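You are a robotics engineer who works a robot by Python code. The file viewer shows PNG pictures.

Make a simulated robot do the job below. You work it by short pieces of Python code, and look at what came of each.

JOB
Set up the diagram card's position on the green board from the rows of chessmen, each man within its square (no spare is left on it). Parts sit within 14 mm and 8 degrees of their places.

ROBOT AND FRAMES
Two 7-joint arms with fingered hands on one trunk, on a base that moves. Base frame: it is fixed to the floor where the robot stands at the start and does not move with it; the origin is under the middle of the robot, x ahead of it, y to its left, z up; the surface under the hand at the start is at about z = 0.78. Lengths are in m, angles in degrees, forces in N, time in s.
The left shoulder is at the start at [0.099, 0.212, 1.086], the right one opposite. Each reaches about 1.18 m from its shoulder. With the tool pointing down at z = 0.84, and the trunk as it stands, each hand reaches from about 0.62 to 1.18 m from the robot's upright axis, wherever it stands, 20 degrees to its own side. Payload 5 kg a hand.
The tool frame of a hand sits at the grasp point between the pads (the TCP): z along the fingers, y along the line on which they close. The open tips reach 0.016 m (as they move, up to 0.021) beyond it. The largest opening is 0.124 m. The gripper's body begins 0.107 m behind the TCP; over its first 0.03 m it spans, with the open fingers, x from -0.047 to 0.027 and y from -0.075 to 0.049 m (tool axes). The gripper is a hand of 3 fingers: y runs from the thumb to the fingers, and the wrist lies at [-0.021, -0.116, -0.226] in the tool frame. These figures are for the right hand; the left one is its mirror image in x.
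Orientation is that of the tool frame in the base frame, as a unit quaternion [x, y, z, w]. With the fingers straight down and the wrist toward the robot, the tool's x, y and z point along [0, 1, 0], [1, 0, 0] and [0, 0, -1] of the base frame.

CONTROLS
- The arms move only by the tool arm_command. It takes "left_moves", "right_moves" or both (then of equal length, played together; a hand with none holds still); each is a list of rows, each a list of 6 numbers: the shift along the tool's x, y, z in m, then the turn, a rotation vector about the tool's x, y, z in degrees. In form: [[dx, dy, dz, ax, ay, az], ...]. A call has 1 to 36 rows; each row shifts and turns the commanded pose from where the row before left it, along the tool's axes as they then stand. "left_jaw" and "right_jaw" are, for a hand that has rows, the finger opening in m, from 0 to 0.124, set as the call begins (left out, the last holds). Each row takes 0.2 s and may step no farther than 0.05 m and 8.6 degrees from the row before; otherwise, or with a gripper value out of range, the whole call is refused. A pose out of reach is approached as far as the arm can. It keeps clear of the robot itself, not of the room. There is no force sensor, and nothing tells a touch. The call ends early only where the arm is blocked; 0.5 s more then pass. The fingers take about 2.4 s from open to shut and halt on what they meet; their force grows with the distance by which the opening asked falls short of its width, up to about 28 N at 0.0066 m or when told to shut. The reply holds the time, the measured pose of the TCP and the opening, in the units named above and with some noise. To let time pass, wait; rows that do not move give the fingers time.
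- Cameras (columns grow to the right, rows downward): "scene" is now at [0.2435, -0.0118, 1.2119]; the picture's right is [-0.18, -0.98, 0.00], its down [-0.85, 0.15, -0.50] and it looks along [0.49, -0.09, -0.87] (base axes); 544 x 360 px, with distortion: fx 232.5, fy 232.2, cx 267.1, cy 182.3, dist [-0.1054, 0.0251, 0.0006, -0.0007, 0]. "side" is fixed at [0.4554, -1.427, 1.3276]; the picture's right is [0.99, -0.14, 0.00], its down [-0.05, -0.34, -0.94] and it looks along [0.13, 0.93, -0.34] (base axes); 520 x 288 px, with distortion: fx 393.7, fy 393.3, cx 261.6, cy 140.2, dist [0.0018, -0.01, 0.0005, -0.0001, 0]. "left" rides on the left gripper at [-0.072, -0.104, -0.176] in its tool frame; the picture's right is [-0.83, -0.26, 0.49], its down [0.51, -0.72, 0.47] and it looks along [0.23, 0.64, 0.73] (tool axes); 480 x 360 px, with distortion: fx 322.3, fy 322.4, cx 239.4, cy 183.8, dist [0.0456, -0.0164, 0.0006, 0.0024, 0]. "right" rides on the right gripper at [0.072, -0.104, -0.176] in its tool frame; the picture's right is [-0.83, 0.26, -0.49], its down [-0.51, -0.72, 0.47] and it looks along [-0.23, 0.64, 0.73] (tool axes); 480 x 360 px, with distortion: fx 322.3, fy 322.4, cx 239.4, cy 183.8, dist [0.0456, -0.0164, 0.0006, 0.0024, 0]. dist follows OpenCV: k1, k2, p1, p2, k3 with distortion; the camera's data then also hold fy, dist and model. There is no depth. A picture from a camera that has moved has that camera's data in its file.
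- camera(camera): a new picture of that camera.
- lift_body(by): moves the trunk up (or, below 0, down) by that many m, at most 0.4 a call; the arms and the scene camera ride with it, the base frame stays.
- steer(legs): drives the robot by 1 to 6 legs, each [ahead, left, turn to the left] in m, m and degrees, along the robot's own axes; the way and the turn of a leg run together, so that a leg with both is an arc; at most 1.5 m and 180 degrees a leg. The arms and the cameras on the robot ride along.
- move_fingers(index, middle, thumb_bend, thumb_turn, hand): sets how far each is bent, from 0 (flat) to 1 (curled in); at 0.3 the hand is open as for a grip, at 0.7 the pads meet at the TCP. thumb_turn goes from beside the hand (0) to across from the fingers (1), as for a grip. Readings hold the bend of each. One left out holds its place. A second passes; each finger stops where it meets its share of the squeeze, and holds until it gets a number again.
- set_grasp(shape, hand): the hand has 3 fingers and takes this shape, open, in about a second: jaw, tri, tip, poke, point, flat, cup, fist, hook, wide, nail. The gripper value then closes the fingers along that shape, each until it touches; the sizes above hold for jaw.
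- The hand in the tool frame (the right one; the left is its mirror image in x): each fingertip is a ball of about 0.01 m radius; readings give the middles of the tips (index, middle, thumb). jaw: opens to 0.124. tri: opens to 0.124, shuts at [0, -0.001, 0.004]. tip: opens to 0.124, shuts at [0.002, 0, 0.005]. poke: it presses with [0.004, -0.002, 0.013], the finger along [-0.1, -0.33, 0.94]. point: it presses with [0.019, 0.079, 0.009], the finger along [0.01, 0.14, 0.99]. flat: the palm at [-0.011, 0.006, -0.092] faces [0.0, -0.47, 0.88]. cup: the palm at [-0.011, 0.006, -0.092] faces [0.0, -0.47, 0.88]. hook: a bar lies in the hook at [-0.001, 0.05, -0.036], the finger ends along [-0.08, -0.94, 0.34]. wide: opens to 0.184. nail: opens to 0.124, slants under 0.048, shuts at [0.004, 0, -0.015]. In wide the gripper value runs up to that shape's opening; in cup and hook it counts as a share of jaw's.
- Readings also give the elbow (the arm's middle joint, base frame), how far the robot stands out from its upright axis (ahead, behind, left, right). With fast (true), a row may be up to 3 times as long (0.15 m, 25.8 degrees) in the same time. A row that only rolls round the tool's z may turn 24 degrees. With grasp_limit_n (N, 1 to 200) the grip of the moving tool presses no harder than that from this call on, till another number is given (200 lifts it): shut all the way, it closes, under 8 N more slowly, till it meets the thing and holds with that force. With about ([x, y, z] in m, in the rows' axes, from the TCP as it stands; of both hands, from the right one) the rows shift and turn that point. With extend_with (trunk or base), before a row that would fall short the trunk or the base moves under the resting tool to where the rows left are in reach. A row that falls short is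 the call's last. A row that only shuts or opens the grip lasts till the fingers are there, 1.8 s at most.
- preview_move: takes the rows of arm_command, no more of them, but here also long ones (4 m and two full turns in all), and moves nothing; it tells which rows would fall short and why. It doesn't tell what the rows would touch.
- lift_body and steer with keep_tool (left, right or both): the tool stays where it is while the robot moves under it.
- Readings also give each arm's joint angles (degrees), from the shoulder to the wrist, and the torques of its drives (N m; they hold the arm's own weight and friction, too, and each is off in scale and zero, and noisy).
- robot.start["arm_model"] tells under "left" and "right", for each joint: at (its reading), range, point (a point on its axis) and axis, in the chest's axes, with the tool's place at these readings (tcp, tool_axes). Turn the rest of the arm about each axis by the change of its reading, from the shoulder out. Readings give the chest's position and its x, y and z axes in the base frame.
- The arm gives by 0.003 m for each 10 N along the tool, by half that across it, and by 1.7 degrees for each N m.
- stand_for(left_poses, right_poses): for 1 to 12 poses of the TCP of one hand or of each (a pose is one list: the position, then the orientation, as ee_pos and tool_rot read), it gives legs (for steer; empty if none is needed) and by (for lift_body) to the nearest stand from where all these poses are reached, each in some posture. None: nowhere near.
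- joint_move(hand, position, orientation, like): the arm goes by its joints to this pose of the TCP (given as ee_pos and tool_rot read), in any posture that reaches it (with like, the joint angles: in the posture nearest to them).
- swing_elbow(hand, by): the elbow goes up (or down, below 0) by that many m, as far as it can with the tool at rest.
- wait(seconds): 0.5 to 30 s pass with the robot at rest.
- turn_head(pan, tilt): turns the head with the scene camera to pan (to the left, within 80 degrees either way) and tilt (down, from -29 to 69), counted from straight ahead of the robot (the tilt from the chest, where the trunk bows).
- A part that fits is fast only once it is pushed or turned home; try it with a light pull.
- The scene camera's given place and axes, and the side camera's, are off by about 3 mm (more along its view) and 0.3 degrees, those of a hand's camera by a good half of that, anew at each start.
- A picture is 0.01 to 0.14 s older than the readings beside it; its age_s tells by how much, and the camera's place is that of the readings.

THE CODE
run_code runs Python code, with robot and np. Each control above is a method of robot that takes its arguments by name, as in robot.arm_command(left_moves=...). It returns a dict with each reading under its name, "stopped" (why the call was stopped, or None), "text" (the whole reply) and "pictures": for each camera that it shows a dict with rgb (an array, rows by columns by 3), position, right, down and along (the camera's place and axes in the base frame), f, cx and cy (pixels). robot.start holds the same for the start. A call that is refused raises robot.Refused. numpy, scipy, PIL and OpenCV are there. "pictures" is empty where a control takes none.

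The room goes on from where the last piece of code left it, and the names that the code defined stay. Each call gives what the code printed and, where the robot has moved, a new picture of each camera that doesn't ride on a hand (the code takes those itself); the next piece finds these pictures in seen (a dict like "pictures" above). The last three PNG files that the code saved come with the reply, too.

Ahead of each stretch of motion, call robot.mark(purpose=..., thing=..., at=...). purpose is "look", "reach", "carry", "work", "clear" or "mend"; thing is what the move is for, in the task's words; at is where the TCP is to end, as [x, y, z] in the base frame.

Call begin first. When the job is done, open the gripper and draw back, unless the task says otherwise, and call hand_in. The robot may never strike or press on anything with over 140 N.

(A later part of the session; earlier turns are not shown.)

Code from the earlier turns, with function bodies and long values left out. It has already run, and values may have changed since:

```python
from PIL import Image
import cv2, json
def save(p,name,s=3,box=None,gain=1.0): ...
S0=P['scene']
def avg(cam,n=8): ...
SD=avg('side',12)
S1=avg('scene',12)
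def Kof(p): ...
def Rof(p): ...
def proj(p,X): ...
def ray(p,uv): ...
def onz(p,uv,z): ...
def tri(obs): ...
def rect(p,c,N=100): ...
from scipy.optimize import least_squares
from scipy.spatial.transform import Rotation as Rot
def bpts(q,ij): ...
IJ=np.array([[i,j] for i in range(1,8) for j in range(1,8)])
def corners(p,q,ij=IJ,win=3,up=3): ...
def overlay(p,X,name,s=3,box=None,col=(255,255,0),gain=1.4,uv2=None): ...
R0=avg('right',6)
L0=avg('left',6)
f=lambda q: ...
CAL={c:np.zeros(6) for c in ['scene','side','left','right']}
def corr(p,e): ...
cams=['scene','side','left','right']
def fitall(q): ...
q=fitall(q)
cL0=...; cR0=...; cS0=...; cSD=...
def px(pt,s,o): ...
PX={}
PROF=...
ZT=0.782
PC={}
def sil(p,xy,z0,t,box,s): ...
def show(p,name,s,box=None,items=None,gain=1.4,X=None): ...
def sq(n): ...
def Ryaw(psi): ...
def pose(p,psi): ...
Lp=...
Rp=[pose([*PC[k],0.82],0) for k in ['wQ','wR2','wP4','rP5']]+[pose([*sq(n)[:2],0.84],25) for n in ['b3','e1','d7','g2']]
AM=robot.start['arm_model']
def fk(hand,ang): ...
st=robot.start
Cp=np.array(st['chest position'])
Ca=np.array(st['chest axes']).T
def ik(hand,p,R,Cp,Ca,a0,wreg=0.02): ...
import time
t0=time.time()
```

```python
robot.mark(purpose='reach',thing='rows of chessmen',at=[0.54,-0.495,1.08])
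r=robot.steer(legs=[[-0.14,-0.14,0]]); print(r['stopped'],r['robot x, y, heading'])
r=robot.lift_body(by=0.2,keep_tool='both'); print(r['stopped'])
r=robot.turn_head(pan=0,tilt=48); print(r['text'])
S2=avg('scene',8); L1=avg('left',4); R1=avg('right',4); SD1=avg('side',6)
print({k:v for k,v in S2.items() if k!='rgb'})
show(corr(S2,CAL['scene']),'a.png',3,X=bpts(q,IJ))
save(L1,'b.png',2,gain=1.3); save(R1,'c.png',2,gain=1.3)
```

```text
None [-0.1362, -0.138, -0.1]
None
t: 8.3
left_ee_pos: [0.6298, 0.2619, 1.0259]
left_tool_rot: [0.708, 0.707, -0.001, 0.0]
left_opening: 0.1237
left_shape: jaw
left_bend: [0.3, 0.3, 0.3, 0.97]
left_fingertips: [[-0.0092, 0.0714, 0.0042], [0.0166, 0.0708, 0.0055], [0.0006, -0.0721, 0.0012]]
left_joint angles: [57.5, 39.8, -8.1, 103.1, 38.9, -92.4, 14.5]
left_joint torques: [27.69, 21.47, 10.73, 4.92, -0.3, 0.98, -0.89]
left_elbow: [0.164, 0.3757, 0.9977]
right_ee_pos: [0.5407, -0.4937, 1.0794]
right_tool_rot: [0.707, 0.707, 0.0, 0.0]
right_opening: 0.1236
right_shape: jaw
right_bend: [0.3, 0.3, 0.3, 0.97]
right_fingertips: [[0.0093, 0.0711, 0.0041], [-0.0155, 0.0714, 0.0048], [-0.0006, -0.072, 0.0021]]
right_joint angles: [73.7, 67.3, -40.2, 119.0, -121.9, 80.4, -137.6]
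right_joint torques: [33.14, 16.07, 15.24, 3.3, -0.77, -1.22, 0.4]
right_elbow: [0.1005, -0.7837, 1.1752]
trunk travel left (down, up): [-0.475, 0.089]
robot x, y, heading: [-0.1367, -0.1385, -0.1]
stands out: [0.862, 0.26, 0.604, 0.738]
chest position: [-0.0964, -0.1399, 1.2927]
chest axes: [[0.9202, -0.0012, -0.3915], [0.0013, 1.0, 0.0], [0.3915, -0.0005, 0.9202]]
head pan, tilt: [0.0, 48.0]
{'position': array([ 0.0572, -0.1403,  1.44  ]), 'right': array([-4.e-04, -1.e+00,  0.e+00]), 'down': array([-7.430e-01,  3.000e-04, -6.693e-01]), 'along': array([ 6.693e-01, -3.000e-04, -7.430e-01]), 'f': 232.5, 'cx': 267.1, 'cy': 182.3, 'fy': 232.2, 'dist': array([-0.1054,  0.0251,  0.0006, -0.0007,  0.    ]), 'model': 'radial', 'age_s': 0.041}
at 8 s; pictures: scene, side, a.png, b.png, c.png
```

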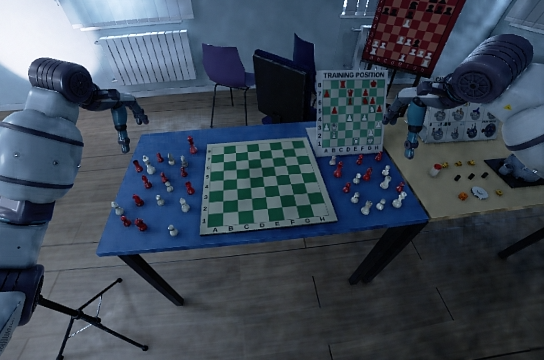

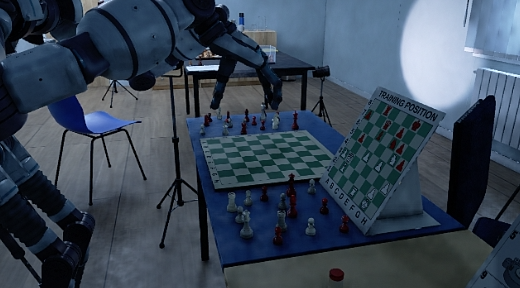

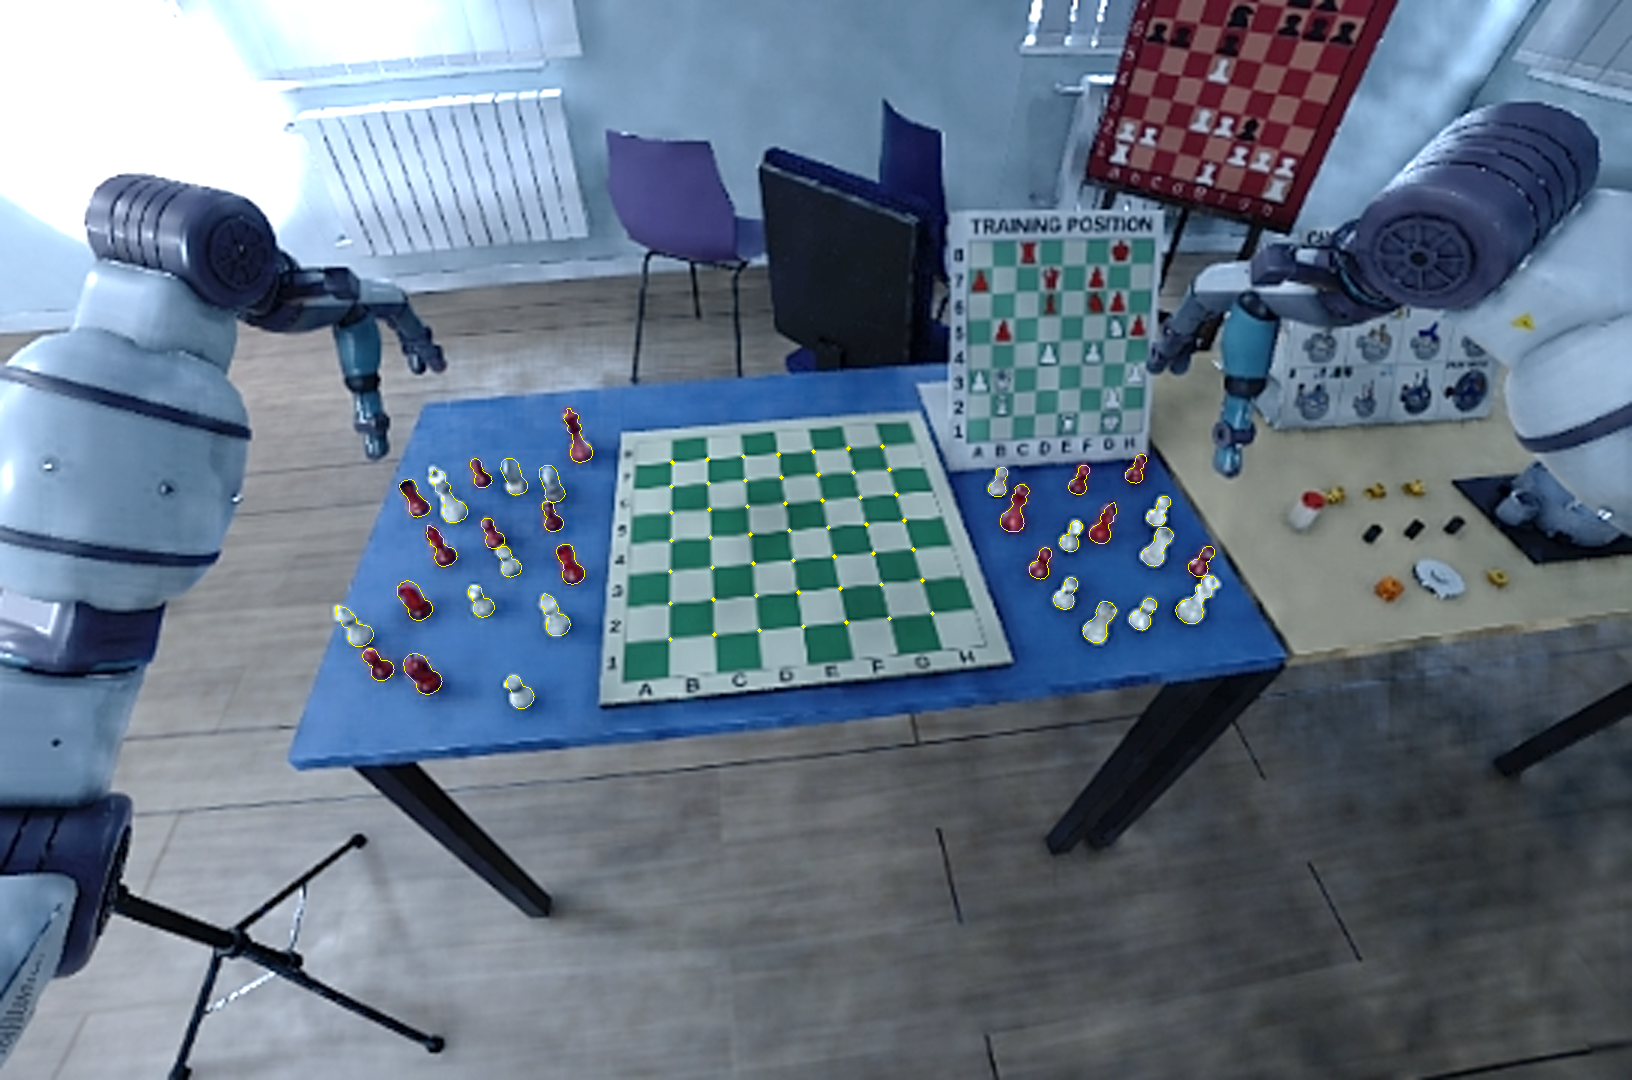

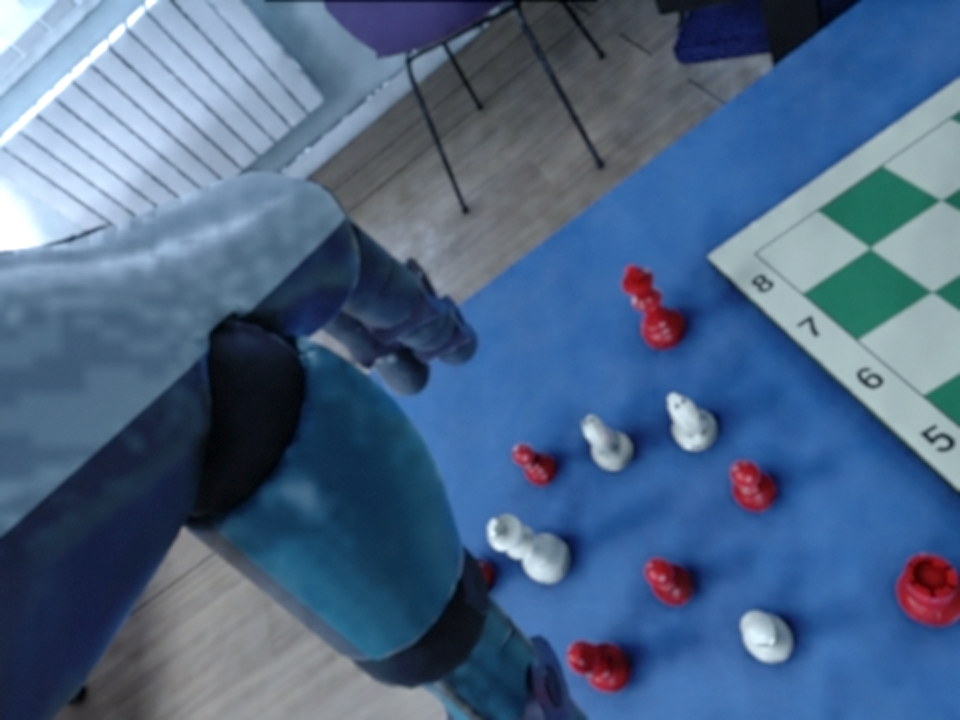

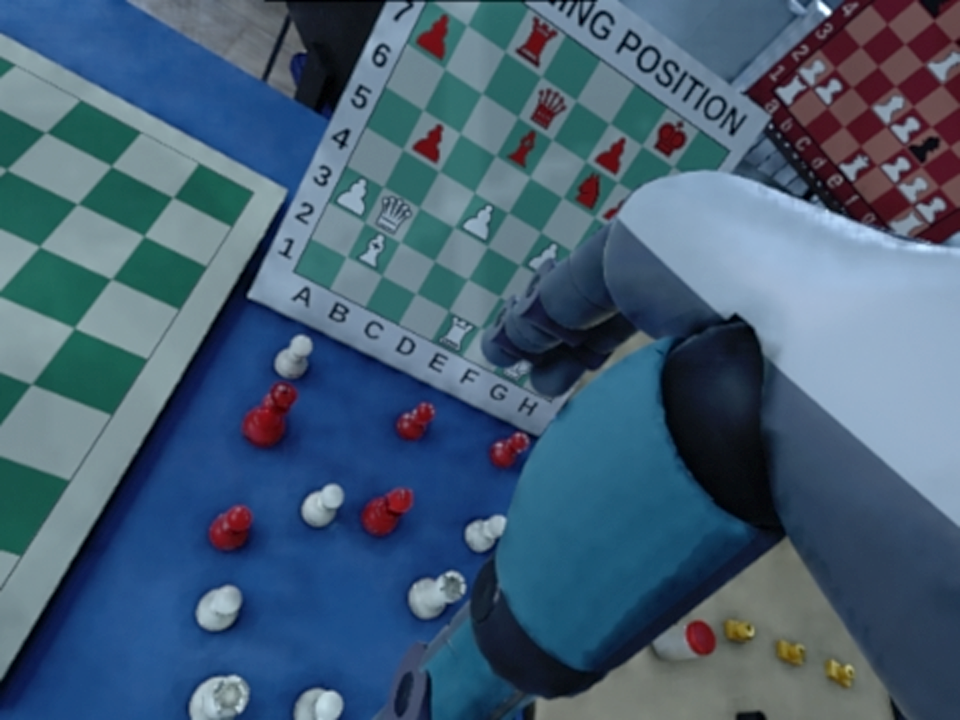

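```python
from scipy import ndimage as ndi
HC={'P':0.016,'R':0.02,'B':0.023,'Q':0.026,'K':0.031,'N':0.02}
def soft(p,col):
    im=p['rgb'].astype(np.float32); R,G,B=im[...,0],im[...,1],im[...,2]
    if col=='r': return np.clip((R-G+8)/(R+G+20)*2.2,0,1)
    return np.clip((R/(B+3)-0.45)/0.25,0,1)*np.clip(1-(R-G)/25,0,1)
def meas(p,k,xy,z0,rad=5,s=4,others=None):
    t=k[1]; c=proj(p,[*xy,z0+HC[t]])[0]; h,w=p['rgb'].shape[:2]
    v=np.r_[xy,z0]-p['position']
    if v@p['along']<0.6*np.linalg.norm(v): return None
    U=proj(p,[[*xy,z0],[*xy,z0+PROF[t][-1][0]/1000]]); m=0.017*p['f']/(v@p['along'])*1.25+rad+2
    box=[int(U[:,0].min()-m),int(U[:,1].min()-m),int(U[:,0].max()+m)+1,int(U[:,1].max()+m)+1]
    if box[0]<-rad or box[1]<-rad or box[2]>w+rad or box[3]>h+rad: return None
    M=np.pad(soft(p,k[0]),20)[box[1]+20:box[3]+20,box[0]+20:box[2]+20]
    M=cv2.resize(M,None,fx=s,fy=s,interpolation=cv2.INTER_LINEAR)
    T=sil(p,xy,z0,t,box,s).astype(np.float32)/255
    ring=cv2.dilate(T,cv2.getStructuringElement(cv2.MORPH_ELLIPSE,(4*s+1,4*s+1)))-T
    Tm=cv2.GaussianBlur(T-ring,(0,0),s*0.5); r=rad*s
    cc=cv2.matchTemplate(np.pad(M-0.5,r),Tm,cv2.TM_CCORR)
    j,i=np.unravel_index(cc.argmax(),cc.shape)
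    d=np.array([i-r,j-r],float)/s
    return c+d,d,cc.max()/(0.5*np.abs(Tm).sum())
PICS=[('scene',S0),('scene',S1),('scene',S2),('side',SD),('left',L0),('left',L1),('right',R0),('right',R1)]
POBS=[]
for n,(cam,p) in enumerate(PICS):
    cp=corr(p,CAL[cam]); o=[]
    for k in PC:
        m=meas(cp,k,PC[k],ZT)
        if m and m[2]>0.55 and np.abs(m[1]).max()<4.9: POBS.append((n,k,m[0])); o.append(f'{k}{m[1].round(1)}{m[2]:.2f}')
    print(cam,n,' '.join(o))
```

```text
scene 0 rK[0.  0.2]0.84 rP1[0. 0.]0.82 rP2[0. 0.]0.84 wK[-1.  -0.5]0.72 rR1[-0.5  0. ]0.84 rB1[-0.5  0. ]0.87 rP3[-0.2  0. ]0.83 wP1[-0.8 -0.5]0.81 rR2[0.  0.5]0.86 wP2[-0.8 -0.5]0.80 wB1[-1.2 -0.5]0.83 rN1[0.2 0.5]0.76 rP4[0.2 0. ]0.78 rN2[0.5 0.2]0.80 wP3[-0.8 -0.2]0.86 wP4[ 0.2 -0.2]0.76 rQ[0.5 0.2]0.81 rP5[0.2 0.5]0.80 rP6[0.  0.5]0.74 rB2[0. 0.]0.75 wP5[0. 0.]0.68 wP6[ 0.2 -0.5]0.85 wR1[0.2 0. ]0.88 rP7[0.  0.2]0.77 rP8[0.2 0. ]0.78 wP7[0.2 0. ]0.91 wR2[0.5 0.2]0.83 wP8[ 0.  -0.8]0.72 wQ[ 0.8 -0.2]0.73
scene 1 rK[-0.2  0. ]0.82 rP1[0.2 0. ]0.82 wN2[-0.2  0.8]0.55 rP2[0.  0.2]0.82 rP3[0. 0.]0.81 wP1[-1.2 -0.5]0.81 rR2[0.2 0.8]0.86 wB1[-1.5  0. ]0.87 wP4[ 0.  -0.2]0.77 rQ[0.2 0.2]0.79 rP5[0.2 0. ]0.65 rP6[0.2 0.2]0.68 rB2[0.2 0. ]0.73 wP5[0.  0.2]0.72 wP6[0.2 0. ]0.87 wR1[ 0.2 -0.2]0.90 rP7[0. 0.]0.79 rP8[0.2 0. ]0.78 wP7[ 0.  -0.2]0.88 wR2[0.5 0. ]0.83 wP8[-0.2 -0.8]0.70 wQ[ 0.5 -0.5]0.76
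scene 2 rK[-0.2  0. ]0.75 rP1[-0.2  0. ]0.78 rP2[0. 0.]0.77 wK[-0.8 -0.2]0.81 rR1[-0.2  0. ]0.77 rB1[-0.2  0. ]0.81 rP3[0. 0.]0.77 wP1[-0.8 -0.8]0.84 rR2[-0.2  0.2]0.83 wP2[-0.8 -0.2]0.80 wB1[-0.5 -0.2]0.87 rN1[-0.2  0. ]0.75 rP4[ 0.  -0.2]0.81 rN2[0.  0.2]0.80 wP3[-0.8 -0.2]0.75 wP4[0. 0.]0.75 rQ[0.2 0.5]0.78 rP5[ 0.2 -0.2]0.74 rP6[0.8 0.5]0.67 rB2[-0.2  0. ]0.79 wP5[-0.2  0. ]0.82 wP6[-0.2 -0.2]0.88 wR1[0.  0.2]0.84 rP7[-0.2  0.2]0.70 rP8[0.2 0. ]0.78 wP7[-0.2  0. ]0.86 wR2[0.  0.5]0.89 wP8[-0.2 -0.2]0.87 wQ[ 0.2 -0.2]0.89
side 3 rK[0. 0.]0.81 wN1[-1.2  4. ]0.74 wN2[-0.2  0. ]0.72 rP2[0.2 0. ]0.69 rB1[ 0.  -0.2]0.59 rP3[0. 0.]0.75 rR2[0.2 0. ]0.77 rP4[-2.5  4.5]0.61 rN2[1.5 1. ]0.62 rQ[0.  0.5]0.68 rP5[0.  0.5]0.77 rP6[1.  0.8]0.67 rB2[1.  0.5]0.66 rP7[1.  0.5]0.68 rP8[0.8 1. ]0.65
left 4 rP1[ 2.2 -0.8]0.81
left 5 rK[ 2.8 -1. ]0.83 rP1[ 2.8 -1. ]0.82 wN1[3.8 0. ]0.67 wN2[3.  0.8]0.71 rP2[ 3.2 -0.8]0.81 wK[ 1.8 -0.2]0.83 rB1[ 2.2 -1.2]0.86 rP3[ 3. -1.]0.83 wP1[ 2. -1.]0.86
right 6 wP4[ 0.5 -0.5]0.89
right 7 wP4[0.8 1.2]0.89 rQ[1.5 2. ]0.83 rP5[0.2 2.2]0.73 rP6[0.5 2.5]0.67 rB2[1.2 1.5]0.73 wP5[-0.5  1.5]0.89 wP6[0.2 1.5]0.90 wR1[1.  1.5]0.91 rP8[2.2 1.8]0.77 wP7[1.2 1.5]0.93
at 8 s; pictures: none, as the robot has not moved
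```

```python
from scipy.sparse import lil_matrix
def soft(p,col):
    im=p['rgb'].astype(np.float32); R,G,B=im[...,0],im[...,1],im[...,2]
    if col=='r': return np.clip((R-G+8)/(R+G+20)*2.2,0,1)
    bg=ndi.percentile_filter(R,35,size=31) if 'bg' not in p else p['bg']
    p['bg']=bg
    return np.clip((R-bg-10)/60,0,1)*np.clip(1-(R-G)/25,0,1)
VIEWS=[]  # dict(cam,p,moved,board obs,piece obs)
def addview(cam,p,moved=True,board=True,pieces=None,win=None,verbose=True,qq=None):
    cp=corr(p,CAL[cam]); v=dict(cam=cam,p={k:x for k,x in p.items() if k not in('rgb','bg')},moved=moved,ij=np.zeros((0,2)),c=np.zeros((0,2)),po=[])
    if board:
        ij=IJ[[(x-cp['position'])@cp['along']>0.7*np.linalg.norm(x-cp['position']) or cam=='scene' for x in bpts(q,IJ)]]
        try:
            ij,c,uv=corners(cp,q,ij,win=win or {'scene':3,'side':2}.get(cam,7))
            g=p['rgb'][:,:,0].astype(float); good=[]
            for a,u in zip(ij,c):   # check that it is a true checker corner
                o=proj(cp,bpts(q,a+0.22*np.array([[1,1],[-1,-1],[1,-1],[-1,1]])))-proj(cp,bpts(q,a))+u
                val=ndi.map_coordinates(g,[o[:,1],o[:,0]],order=1,mode='nearest')
                dk,lt=(val[:2],val[2:]) if (a[0]+a[1])%2==0 else (val[2:],val[:2])
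                good.append(lt.min()-dk.max()>0.65*(lt.max()-dk.min()) and lt.min()-dk.max()>25)
            good=np.array(good); d=c-uv
            if good.sum():
                ok=good&(np.linalg.norm(d-np.median(d[good],0),axis=1)<(1.0 if cam in('scene','side') else 2.0)); v['ij']=ij[ok]; v['c']=c[ok]
                if verbose: print(cam,'corners',ok.sum(),np.median(d[ok],0).round(2))
        except Exception as e: print('no corners',str(e)[:50])
    for k in (pieces if pieces is not None else []):
        m=meas(cp,k,PC[k],ZT)
        if m and m[2]>0.7 and np.abs(m[1]).max()<4.9 and k[1]!='N': v['po'].append((k,m[0]))
    VIEWS.append(v); return v
def bundle():
    global q,ZT,BM
    ks=sorted({k for v in VIEWS for k,_ in v['po']}); n=len(VIEWS)
    sig={'scene':[.003,.003,.005,.005,.005,.005],'side':[.003,.003,.005,.005,.005,.005],'left':[.0017,.0017,.003,.003,.003,.003],'right':[.0017,.0017,.003,.003,.003,.003]}
    o1=33; o2=o1+6*n
    def f(x):
        r=[]
        for k,v in enumerate(VIEWS):
            i=cams.index(v['cam']); cp=corr(v['p'],x[5+6*i:11+6*i]+x[o1+6*k:o1+6*k+6])
            def T(X):   # pictures from before the drive may be off by an odometry error
                if v['moved']: return X
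                X=np.array(X,float).reshape(-1,3); return X+np.c_[x[30]-x[32]*(X[:,1]+.13),x[31]+x[32]*(X[:,0]-.65),0*X[:,0]]
            if len(v['ij']): r.append((proj(cp,T(bpts(x[:5],v['ij'])))-v['c']).ravel()/0.35)
            if v['po']:
                X=[[*x[o2+2*ks.index(kk):o2+2*ks.index(kk)+2],x[29]+HC[kk[1]]] for kk,_ in v['po']]
                r.append((proj(cp,T(X))-[u for _,u in v['po']]).ravel()/0.5)
            r.append(x[o1+6*k:o1+6*k+6]/np.array([.0003]*3+[.001]*3))
        for i,cam in enumerate(cams): r.append(x[5+6*i:11+6*i]/sig[cam])
        r.append(x[30:33]/0.002)
        return np.concatenate(r)
    x0=np.r_[q,np.concatenate([CAL[c] for c in cams]),ZT,0,0,0,np.zeros(6*n),np.concatenate([PC[k] for k in ks])]
    s=least_squares(f,x0,x_scale=0.01,loss='soft_l1',f_scale=1.5,max_nfev=15); x=s.x
    sd=np.sqrt(np.diag(np.linalg.inv(s.jac.T@s.jac)))
    q=x[:5]; ZT=x[29]; BM=x[30:33]
    print('board',q.round(4),sd[:5].round(4),'ZT',ZT.round(4),sd[29].round(4),'odo',BM.round(4),'rms',np.sqrt(np.mean(s.fun**2)).round(2))
    for i,cam in enumerate(cams): CAL[cam]=x[5+6*i:11+6*i]; print(cam,(CAL[cam][:3]*1000).round(1),np.degrees(CAL[cam][3:]).round(2))
    o=[]
    for i,k in enumerate(ks):
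        new=x[o2+2*i:o2+2*i+2]; o.append(f'{k}{((new-PC[k])*1000).round(1)}'); PC[k]=new
    print(' '.join(o))
for cam,p,mv in [('scene',S0,0),('scene',S1,0),('scene',S2,1),('side',SD,1),('left',L0,0),('left',L1,1),('right',R0,0),('right',R1,1)]:
    addview(cam,p,mv,pieces=[k for k in PC if cam!='side' or k in('rP5','rP6','rP7','rP8','rP3','rK')])
bundle()
show(corr(L1,CAL['left']),'b.png',4,(220,100,480,360)); show(corr(R1,CAL['right']),'c.png',4,(40,130,300,360))
```

```text
scene corners 49 [-0.04 -0.06]
scene corners 49 [0.   0.01]
scene corners 49 [-0.11 -0.06]
side corners 46 [-0.01 -0.03]
left corners 3 [ 4.4  -0.97]
right corners 13 [-0.06  0.02]
right corners 9 [1.09 2.07]
board [ 0.6616 -0.1294  0.7926  0.1092  0.05  ] [0.0016 0.0013 0.0017 0.0017 0.0001] ZT 0.7817 0.0018 odo [0.0003 0.0014 0.0003] rms 0.37
scene [ 0.6  0.8 -3.5] [ 0.39 -0.28 -0.31]
side [-1.6  0.4  2.2] [ 0.04 -0.05  0.21]
left [-0.9  0.3  0.2] [0.06 0.1  0.06]
right [0.7 0.3 1.2] [-0.04 -0.03  0.05]
rB1[ 0.3 -1.3] rB2[-1.1 -2.3] rK[-0.5 -1.9] rP1[-0.2 -2.3] rP2[-0.5 -2. ] rP3[-0.2 -2. ] rP4[-0.1 -2.5] rP5[-2.6 -2.2] rP6[-4.3  0.3] rP7[-2.1 -0.7] rP8[-0.8 -3.1] rQ[-1.7 -2.8] rR1[-0.2 -1.2] rR2[-2.2 -2.3] wB1[1.1 1. ] wK[2.1 2.1] wP1[ 0.7 -0.3] wP2[0.6 0.5] wP3[ 0.9 -0.5] wP4[-0.3 -2.1] wP5[-2.  -0.5] wP6[-0.9 -1.1] wP7[-1.  -1.6] wP8[-0.1 -1.4] wQ[-0.4 -4.7] wR1[-1.1 -2.1] wR2[-2.1 -1.9]
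at 8 s; pictures: b.png, c.png
```

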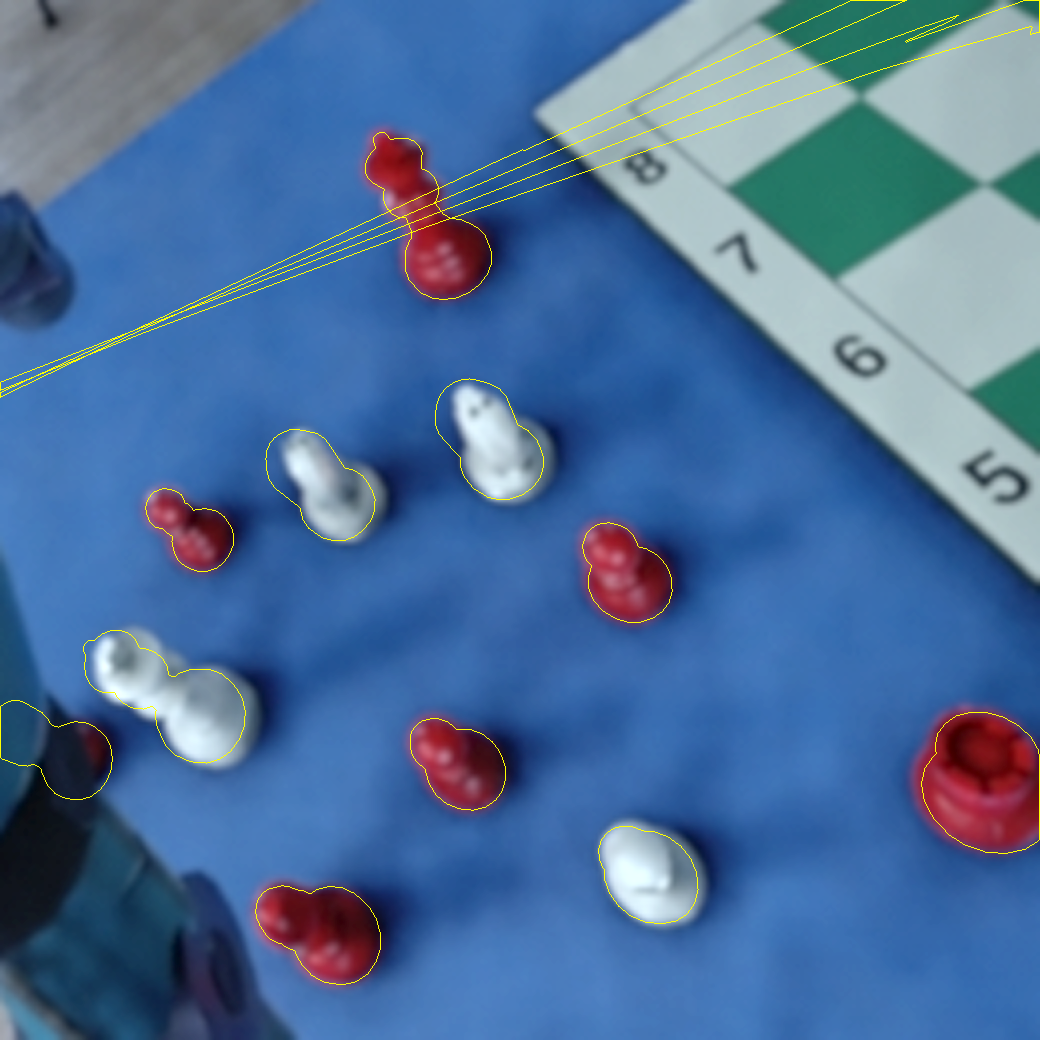

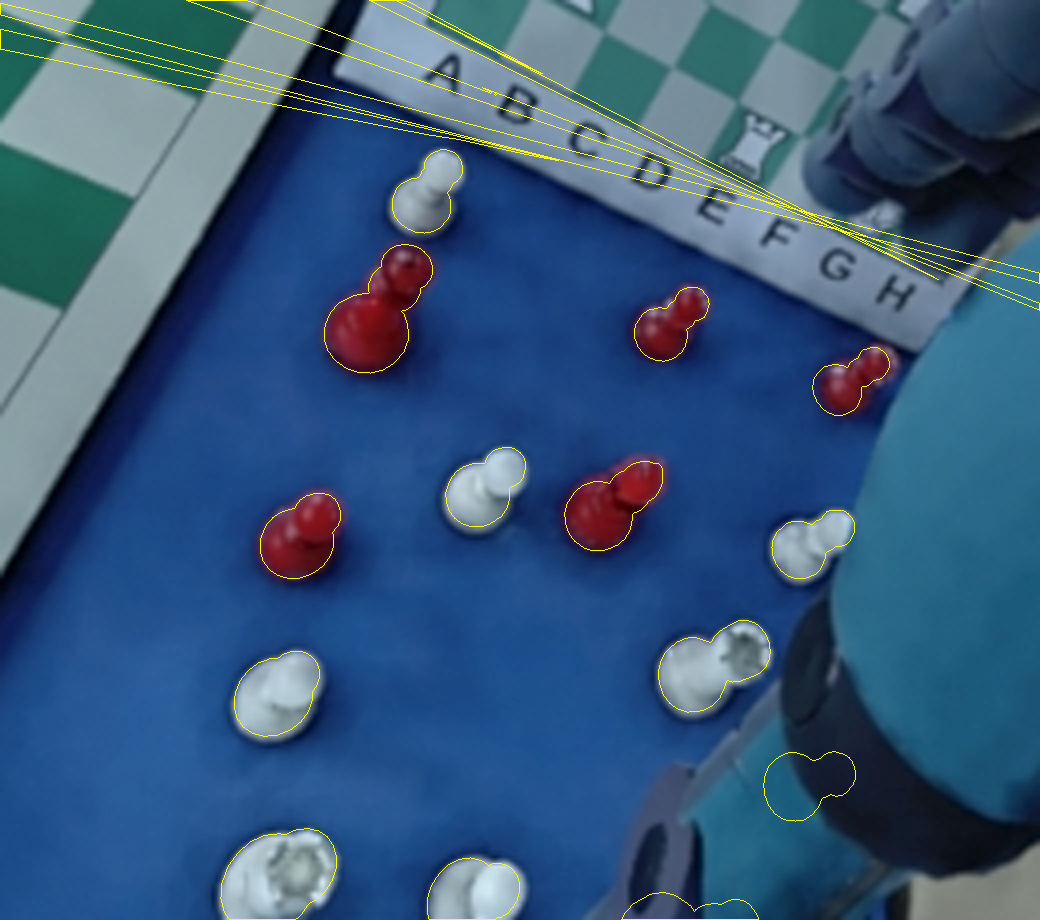

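```python
ZB=q[2]; LAST=r
def show(p,name,s,box=None,items=None,gain=1.3,X=None):
    box=box or (0,0,p['rgb'].shape[1],p['rgb'].shape[0])
    im=overlay(p,np.array(X) if X is not None else p['position']+p['along']+20*p['down']*0.04,None,s,box,gain=gain)
    for k,(xy,z0) in (items if items is not None else {k:(PC[k],PZ[k]) for k in PC}).items():
        v=np.r_[xy,z0]-p['position']
        if v@p['along']<0.6*np.linalg.norm(v): continue
        m=sil(p,xy,z0,k[1],box,s); cs,_=cv2.findContours(m,cv2.RETR_LIST,cv2.CHAIN_APPROX_NONE)
        cv2.drawContours(im,cs,-1,(255,255,0),1)
    if name: Image.fromarray(im).save(name)
    return im
PZ={k:ZT for k in PC}
for k in ['wN1','wN2']: PC[k]=PC[k]+[0,-0.0025]
for k in ['rN1','rN2']: PC[k]=PC[k]+[0,-0.0018]
def cur(h): return np.array(LAST[h+'_ee_pos']),Rot.from_quat(LAST[h+'_tool_rot']).as_matrix()
def yawof(R): return np.degrees(np.arctan2(R[1,1],R[0,1]))
def path(p0,R0,wps,R1,blend=0.035,vmax=0.045,acc=0.014,vend=0.004,turn=(0,1)):
    P=[np.array(p0,float)]+[np.array(w,float) for w in wps]; pts=[P[0]]
    for i in range(1,len(P)-1):
        a,b,c=P[i-1],P[i],P[i+1]; la,lc=np.linalg.norm(a-b),np.linalg.norm(c-b)
        if la<1e-6 or lc<1e-6: continue
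        s=b+(a-b)/la*min(blend,la*0.5); e=b+(c-b)/lc*min(blend,lc*0.5)
        for t in np.linspace(0,1,15): pts.append((1-t)**2*s+2*t*(1-t)*b+t*t*e)
    pts.append(P[-1]); pts=np.array(pts)
    S=np.r_[0,np.cumsum(np.linalg.norm(np.diff(pts,axis=0),axis=1))]; L=max(S[-1],1e-9)
    rv=Rot.from_matrix(R0.T@R1).as_rotvec(); ang=np.degrees(np.linalg.norm(rv))
    for n in range(1,80):
        v=np.minimum(np.minimum(acc*(np.arange(n)+0.8),vend+acc*0.8*np.arange(n)[::-1]),vmax)
        if v.sum()<L: continue
        s=np.cumsum(v)/v.sum()
        u=np.clip((s-turn[0])/(turn[1]-turn[0]),0,1)
        if np.diff(np.r_[0,u]).max()*ang<8.3: break
    return [(np.array([np.interp(x*L,S,pts[:,j]) for j in range(3)]),R0@Rot.from_rotvec(rv*w).as_matrix()) for x,w in zip(s,u)]
def rows(p0,R0,poses):
    out=[]
    for p,R in poses:
        out.append([float(x) for x in np.r_[R0.T@(p-p0),np.degrees(Rot.from_matrix(R0.T@R).as_rotvec())]]); p0,R0=p,R
    return out
def prev(h,poses):
    p0,R0=cur(h); return robot.preview_move(**{h+'_moves':rows(p0,R0,[(np.array(p),Ryaw(a)) for p,a in poses])})['text']
print(prev('right',[([*PC['rP8'],0.92],50),([*PC['rP8'],0.81],50),([*PC['rP8'],0.92],50),([*sq('f7')[:2],0.92],30),([*sq('f7')[:2],0.82],30)]))
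Cp=np.array(LAST['chest position']); Ca=np.array(LAST['chest axes']).T
for h,lst in [('left',[('rP2',PC['rP2']),('wB1',PC['wB1']),('rN1',PC['rN1']),('g8',sq('g8')),('g1',sq('g1')),('b2',sq('b2'))]),('right',[('rP8',PC['rP8']),('wQ',PC['wQ']),('rP5',PC['rP5']),('b3',sq('b3')),('e1',sq('e1')),('f7',sq('f7'))])]:
    for n,p in lst:
        o=[]
        for psi in [-90,-60,-30,0,30,60,90]:
            a,e,m,el=ik(h,[p[0],p[1],0.83],Ryaw(psi),Cp,Ca,np.array(LAST[h+'_joint angles']))
            o.append(f'{psi}:'+('X' if e>0.1 else f'm{m:.0f},z{el[2]:.2f}'))
        print(h,n,' '.join(o))
```

```text
right hand would fall short: row 1, 2, 3, 4 (row 1: joint 7 at its end (1 is at the shoulder); short by 0.066 m and 19.0 degrees; another posture of the arm reaches the last pose; with extend_with the robot looks for a place from which the rows are in reach)
right fingertips at the last pose, as now bent (base frame): [[0.852, -0.148, 0.817], [0.866, -0.169, 0.816], [0.733, -0.227, 0.819]]
left rP2 -90:m37,z1.11 -60:m49,z1.06 -30:m53,z1.01 0:m45,z0.98 30:m31,z0.97 60:m18,z0.89 90:m14,z0.93
left wB1 -90:m44,z1.08 -60:m41,z1.01 -30:m33,z0.99 0:m27,z1.01 30:m23,z0.99 60:m11,z0.83 90:m7,z0.86
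left rN1 -90:m34,z1.10 -60:m47,z1.07 -30:m46,z1.05 0:m38,z1.03 30:m35,z1.06 60:m18,z1.03 90:m12,z1.16
left g8 -90:X -60:X -30:m25,z1.13 0:m23,z1.13 30:m12,z1.15 60:X 90:X
left g1 -90:m46,z1.03 -60:m41,z1.01 -30:m37,z1.00 0:m26,z1.06 30:m21,z1.21 60:m0,z0.88 90:X
left b2 -90:m44,z1.03 -60:m37,z0.98 -30:m30,z0.98 0:m27,z0.97 30:m16,z0.82 60:m8,z0.84 90:m0,z0.87
right rP8 -90:m21,z1.26 -60:m29,z1.24 -30:m21,z1.21 0:m24,z1.16 30:m13,z1.25 60:X 90:X
right wQ -90:m20,z1.22 -60:m25,z1.23 -30:m19,z1.20 0:m33,z1.22 30:X 60:X 90:X
right rP5 -90:m28,z1.22 -60:m36,z1.22 -30:m25,z1.15 0:m28,z1.17 30:X 60:X 90:X
right b3 -90:m16,z1.25 -60:m22,z1.25 -30:m29,z1.25 0:m26,z1.23 30:m26,z1.19 60:m18,z1.27 90:X
right e1 -90:m21,z1.29 -60:m23,z1.29 -30:m25,z1.23 0:m15,z1.20 30:m20,z1.15 60:m19,z1.28 90:X
right f7 -90:m10,z1.17 -60:m29,z1.20 -30:m36,z1.21 0:m37,z1.20 30:m11,z1.21 60:X 90:X
at 8 s; pictures: scene, side
```

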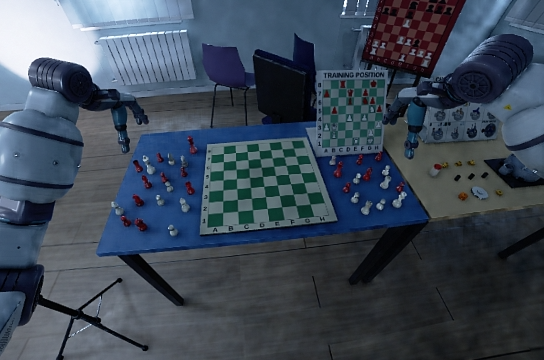

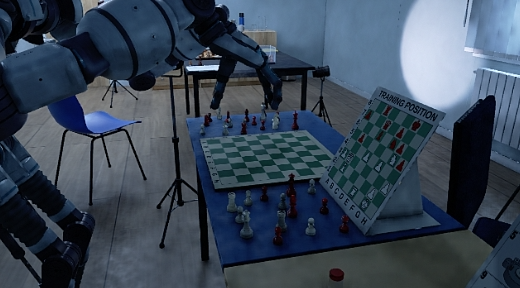

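```python
def go(plan,jaw=None,**kw):
    """plan: {hand:(waypoints,yaw,opts)}"""
    global LAST
    RW={}
    for h,(wps,psi,opt) in plan.items():
        p0,R0=cur(h); RW[h]=rows(p0,R0,path(p0,R0,wps,Ryaw(psi) if np.isscalar(psi) else psi,**opt))
    n=max(len(x) for x in RW.values()); a={}
    for h in RW:
        a[h+'_moves']=RW[h]+[[0.]*6]*(n-len(RW[h]))
        if jaw and h in jaw: a[h+'_jaw']=jaw[h]
    LAST=robot.arm_command(**a,**kw)
    for h,(wps,psi,opt) in plan.items():
        p,R=cur(h); Rt=Ryaw(psi) if np.isscalar(psi) else psi
        print(f"t{LAST['t']} {h} n{n} err",((p-wps[-1])*1000).round(1),np.degrees(Rot.from_matrix(R@Rt.T).as_rotvec()).round(1),'open',LAST[h+'_opening'],'elb',LAST[h+'_elbow'],'STOP '+str(LAST['stopped']) if LAST['stopped'] else '')
    return LAST
def off(h,dy=0.002): return np.array([-0.0035 if h=='right' else 0.0035,dy,0])
def tcp_for(h,xy,z,psi,o=None): return np.r_[xy[:2],z]-Ryaw(psi)@(off(h) if o is None else o)
pr=tcp_for('right',PC['rP8'],0.875,-15); pl=tcp_for('left',PC['rP2'],0.875,-60)
robot.mark(purpose='reach',thing='red pawns',at=list(map(float,pr)))
go({'right':([pr+[0,0,0.06],pr],-15,{}),'left':([pl+[0,0,0.06],pl],-60,dict(turn=(0,0.85)))},jaw={'right':0.036,'left':0.036})
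print(LAST['text']); print(LAST['pictures'].keys())
R2=avg('right',3); L2=avg('left',3); SD2=avg('side',6); S3=avg('scene',6)
def tips(h):
    p,R=cur(h); return p+np.array(LAST[h+'_fingertips'])@R.T
show(corr(R2,CAL['right']),'a.png',2,X=tips('right')); show(corr(L2,CAL['left']),'b.png',2,X=tips('left'))
show(corr(SD2,CAL['side']),'c.png',6,(170,50,380,250),X=np.r_[tips('right'),tips('left')],items={},gain=1.8)
```

```text
t11.6 right n12 err [ 1.2 -2.4  1.3] [ 0.2 -0.  -0.1] open 0.0357 elb [0.1467, -0.7181, 1.0647] 
t11.6 left n12 err [-0.6  3.8 -1.5] [ 0.3 -0.1  0.1] open 0.0357 elb [0.2102, 0.3238, 0.9943] 
t: 11.6
left_ee_pos: [0.6799, 0.1854, 0.8735]
left_tool_rot: [0.966, 0.26, 0.001, -0.002]
left_opening: 0.0357
left_shape: jaw
left_bend: [0.58, 0.58, 0.58, 1.0]
left_fingertips: [[-0.0074, 0.0277, 0.0049], [0.015, 0.0284, 0.0049], [-0.0001, -0.0288, 0.0035]]
left_joint angles: [63.3, 33.3, -18.5, 75.0, 67.8, -83.8, -50.1]
left_joint torques: [32.03, 17.36, 10.68, 8.4, 0.62, 0.43, -0.76]
left_elbow: [0.2102, 0.3238, 0.9943]
right_ee_pos: [0.6001, -0.4392, 0.8763]
right_tool_rot: [0.794, 0.608, 0.001, -0.001]
right_opening: 0.0357
right_shape: jaw
right_bend: [0.58, 0.58, 0.58, 1.0]
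right_fingertips: [[0.0086, 0.0277, 0.0055], [-0.0149, 0.0275, 0.0054], [-0.0001, -0.0295, 0.0048]]
right_joint angles: [65.0, 52.8, -50.7, 109.0, -148.1, 77.7, -118.4]
right_joint torques: [37.58, 15.14, 14.05, 8.6, -0.89, -1.09, 0.55]
right_elbow: [0.1467, -0.7181, 1.0647]
left joints allow a turn about the tool's z of: [120.0, -250.0]
right joints allow a turn about the tool's z of: [300.0, -40.0]
trunk travel left (down, up): [-0.475, 0.089]
robot x, y, heading: [-0.1367, -0.1385, -0.1]
stands out: [0.88, 0.26, 0.564, 0.672]
chest position: [-0.0963, -0.1399, 1.2927]
chest axes: [[0.9202, -0.0012, -0.3915], [0.0013, 1.0, 0.0], [0.3915, -0.0005, 0.9202]]
head pan, tilt: [0.1, 48.0]
dict_keys([])
at 12 s; pictures: scene, side, a.png, b.png, c.png
```

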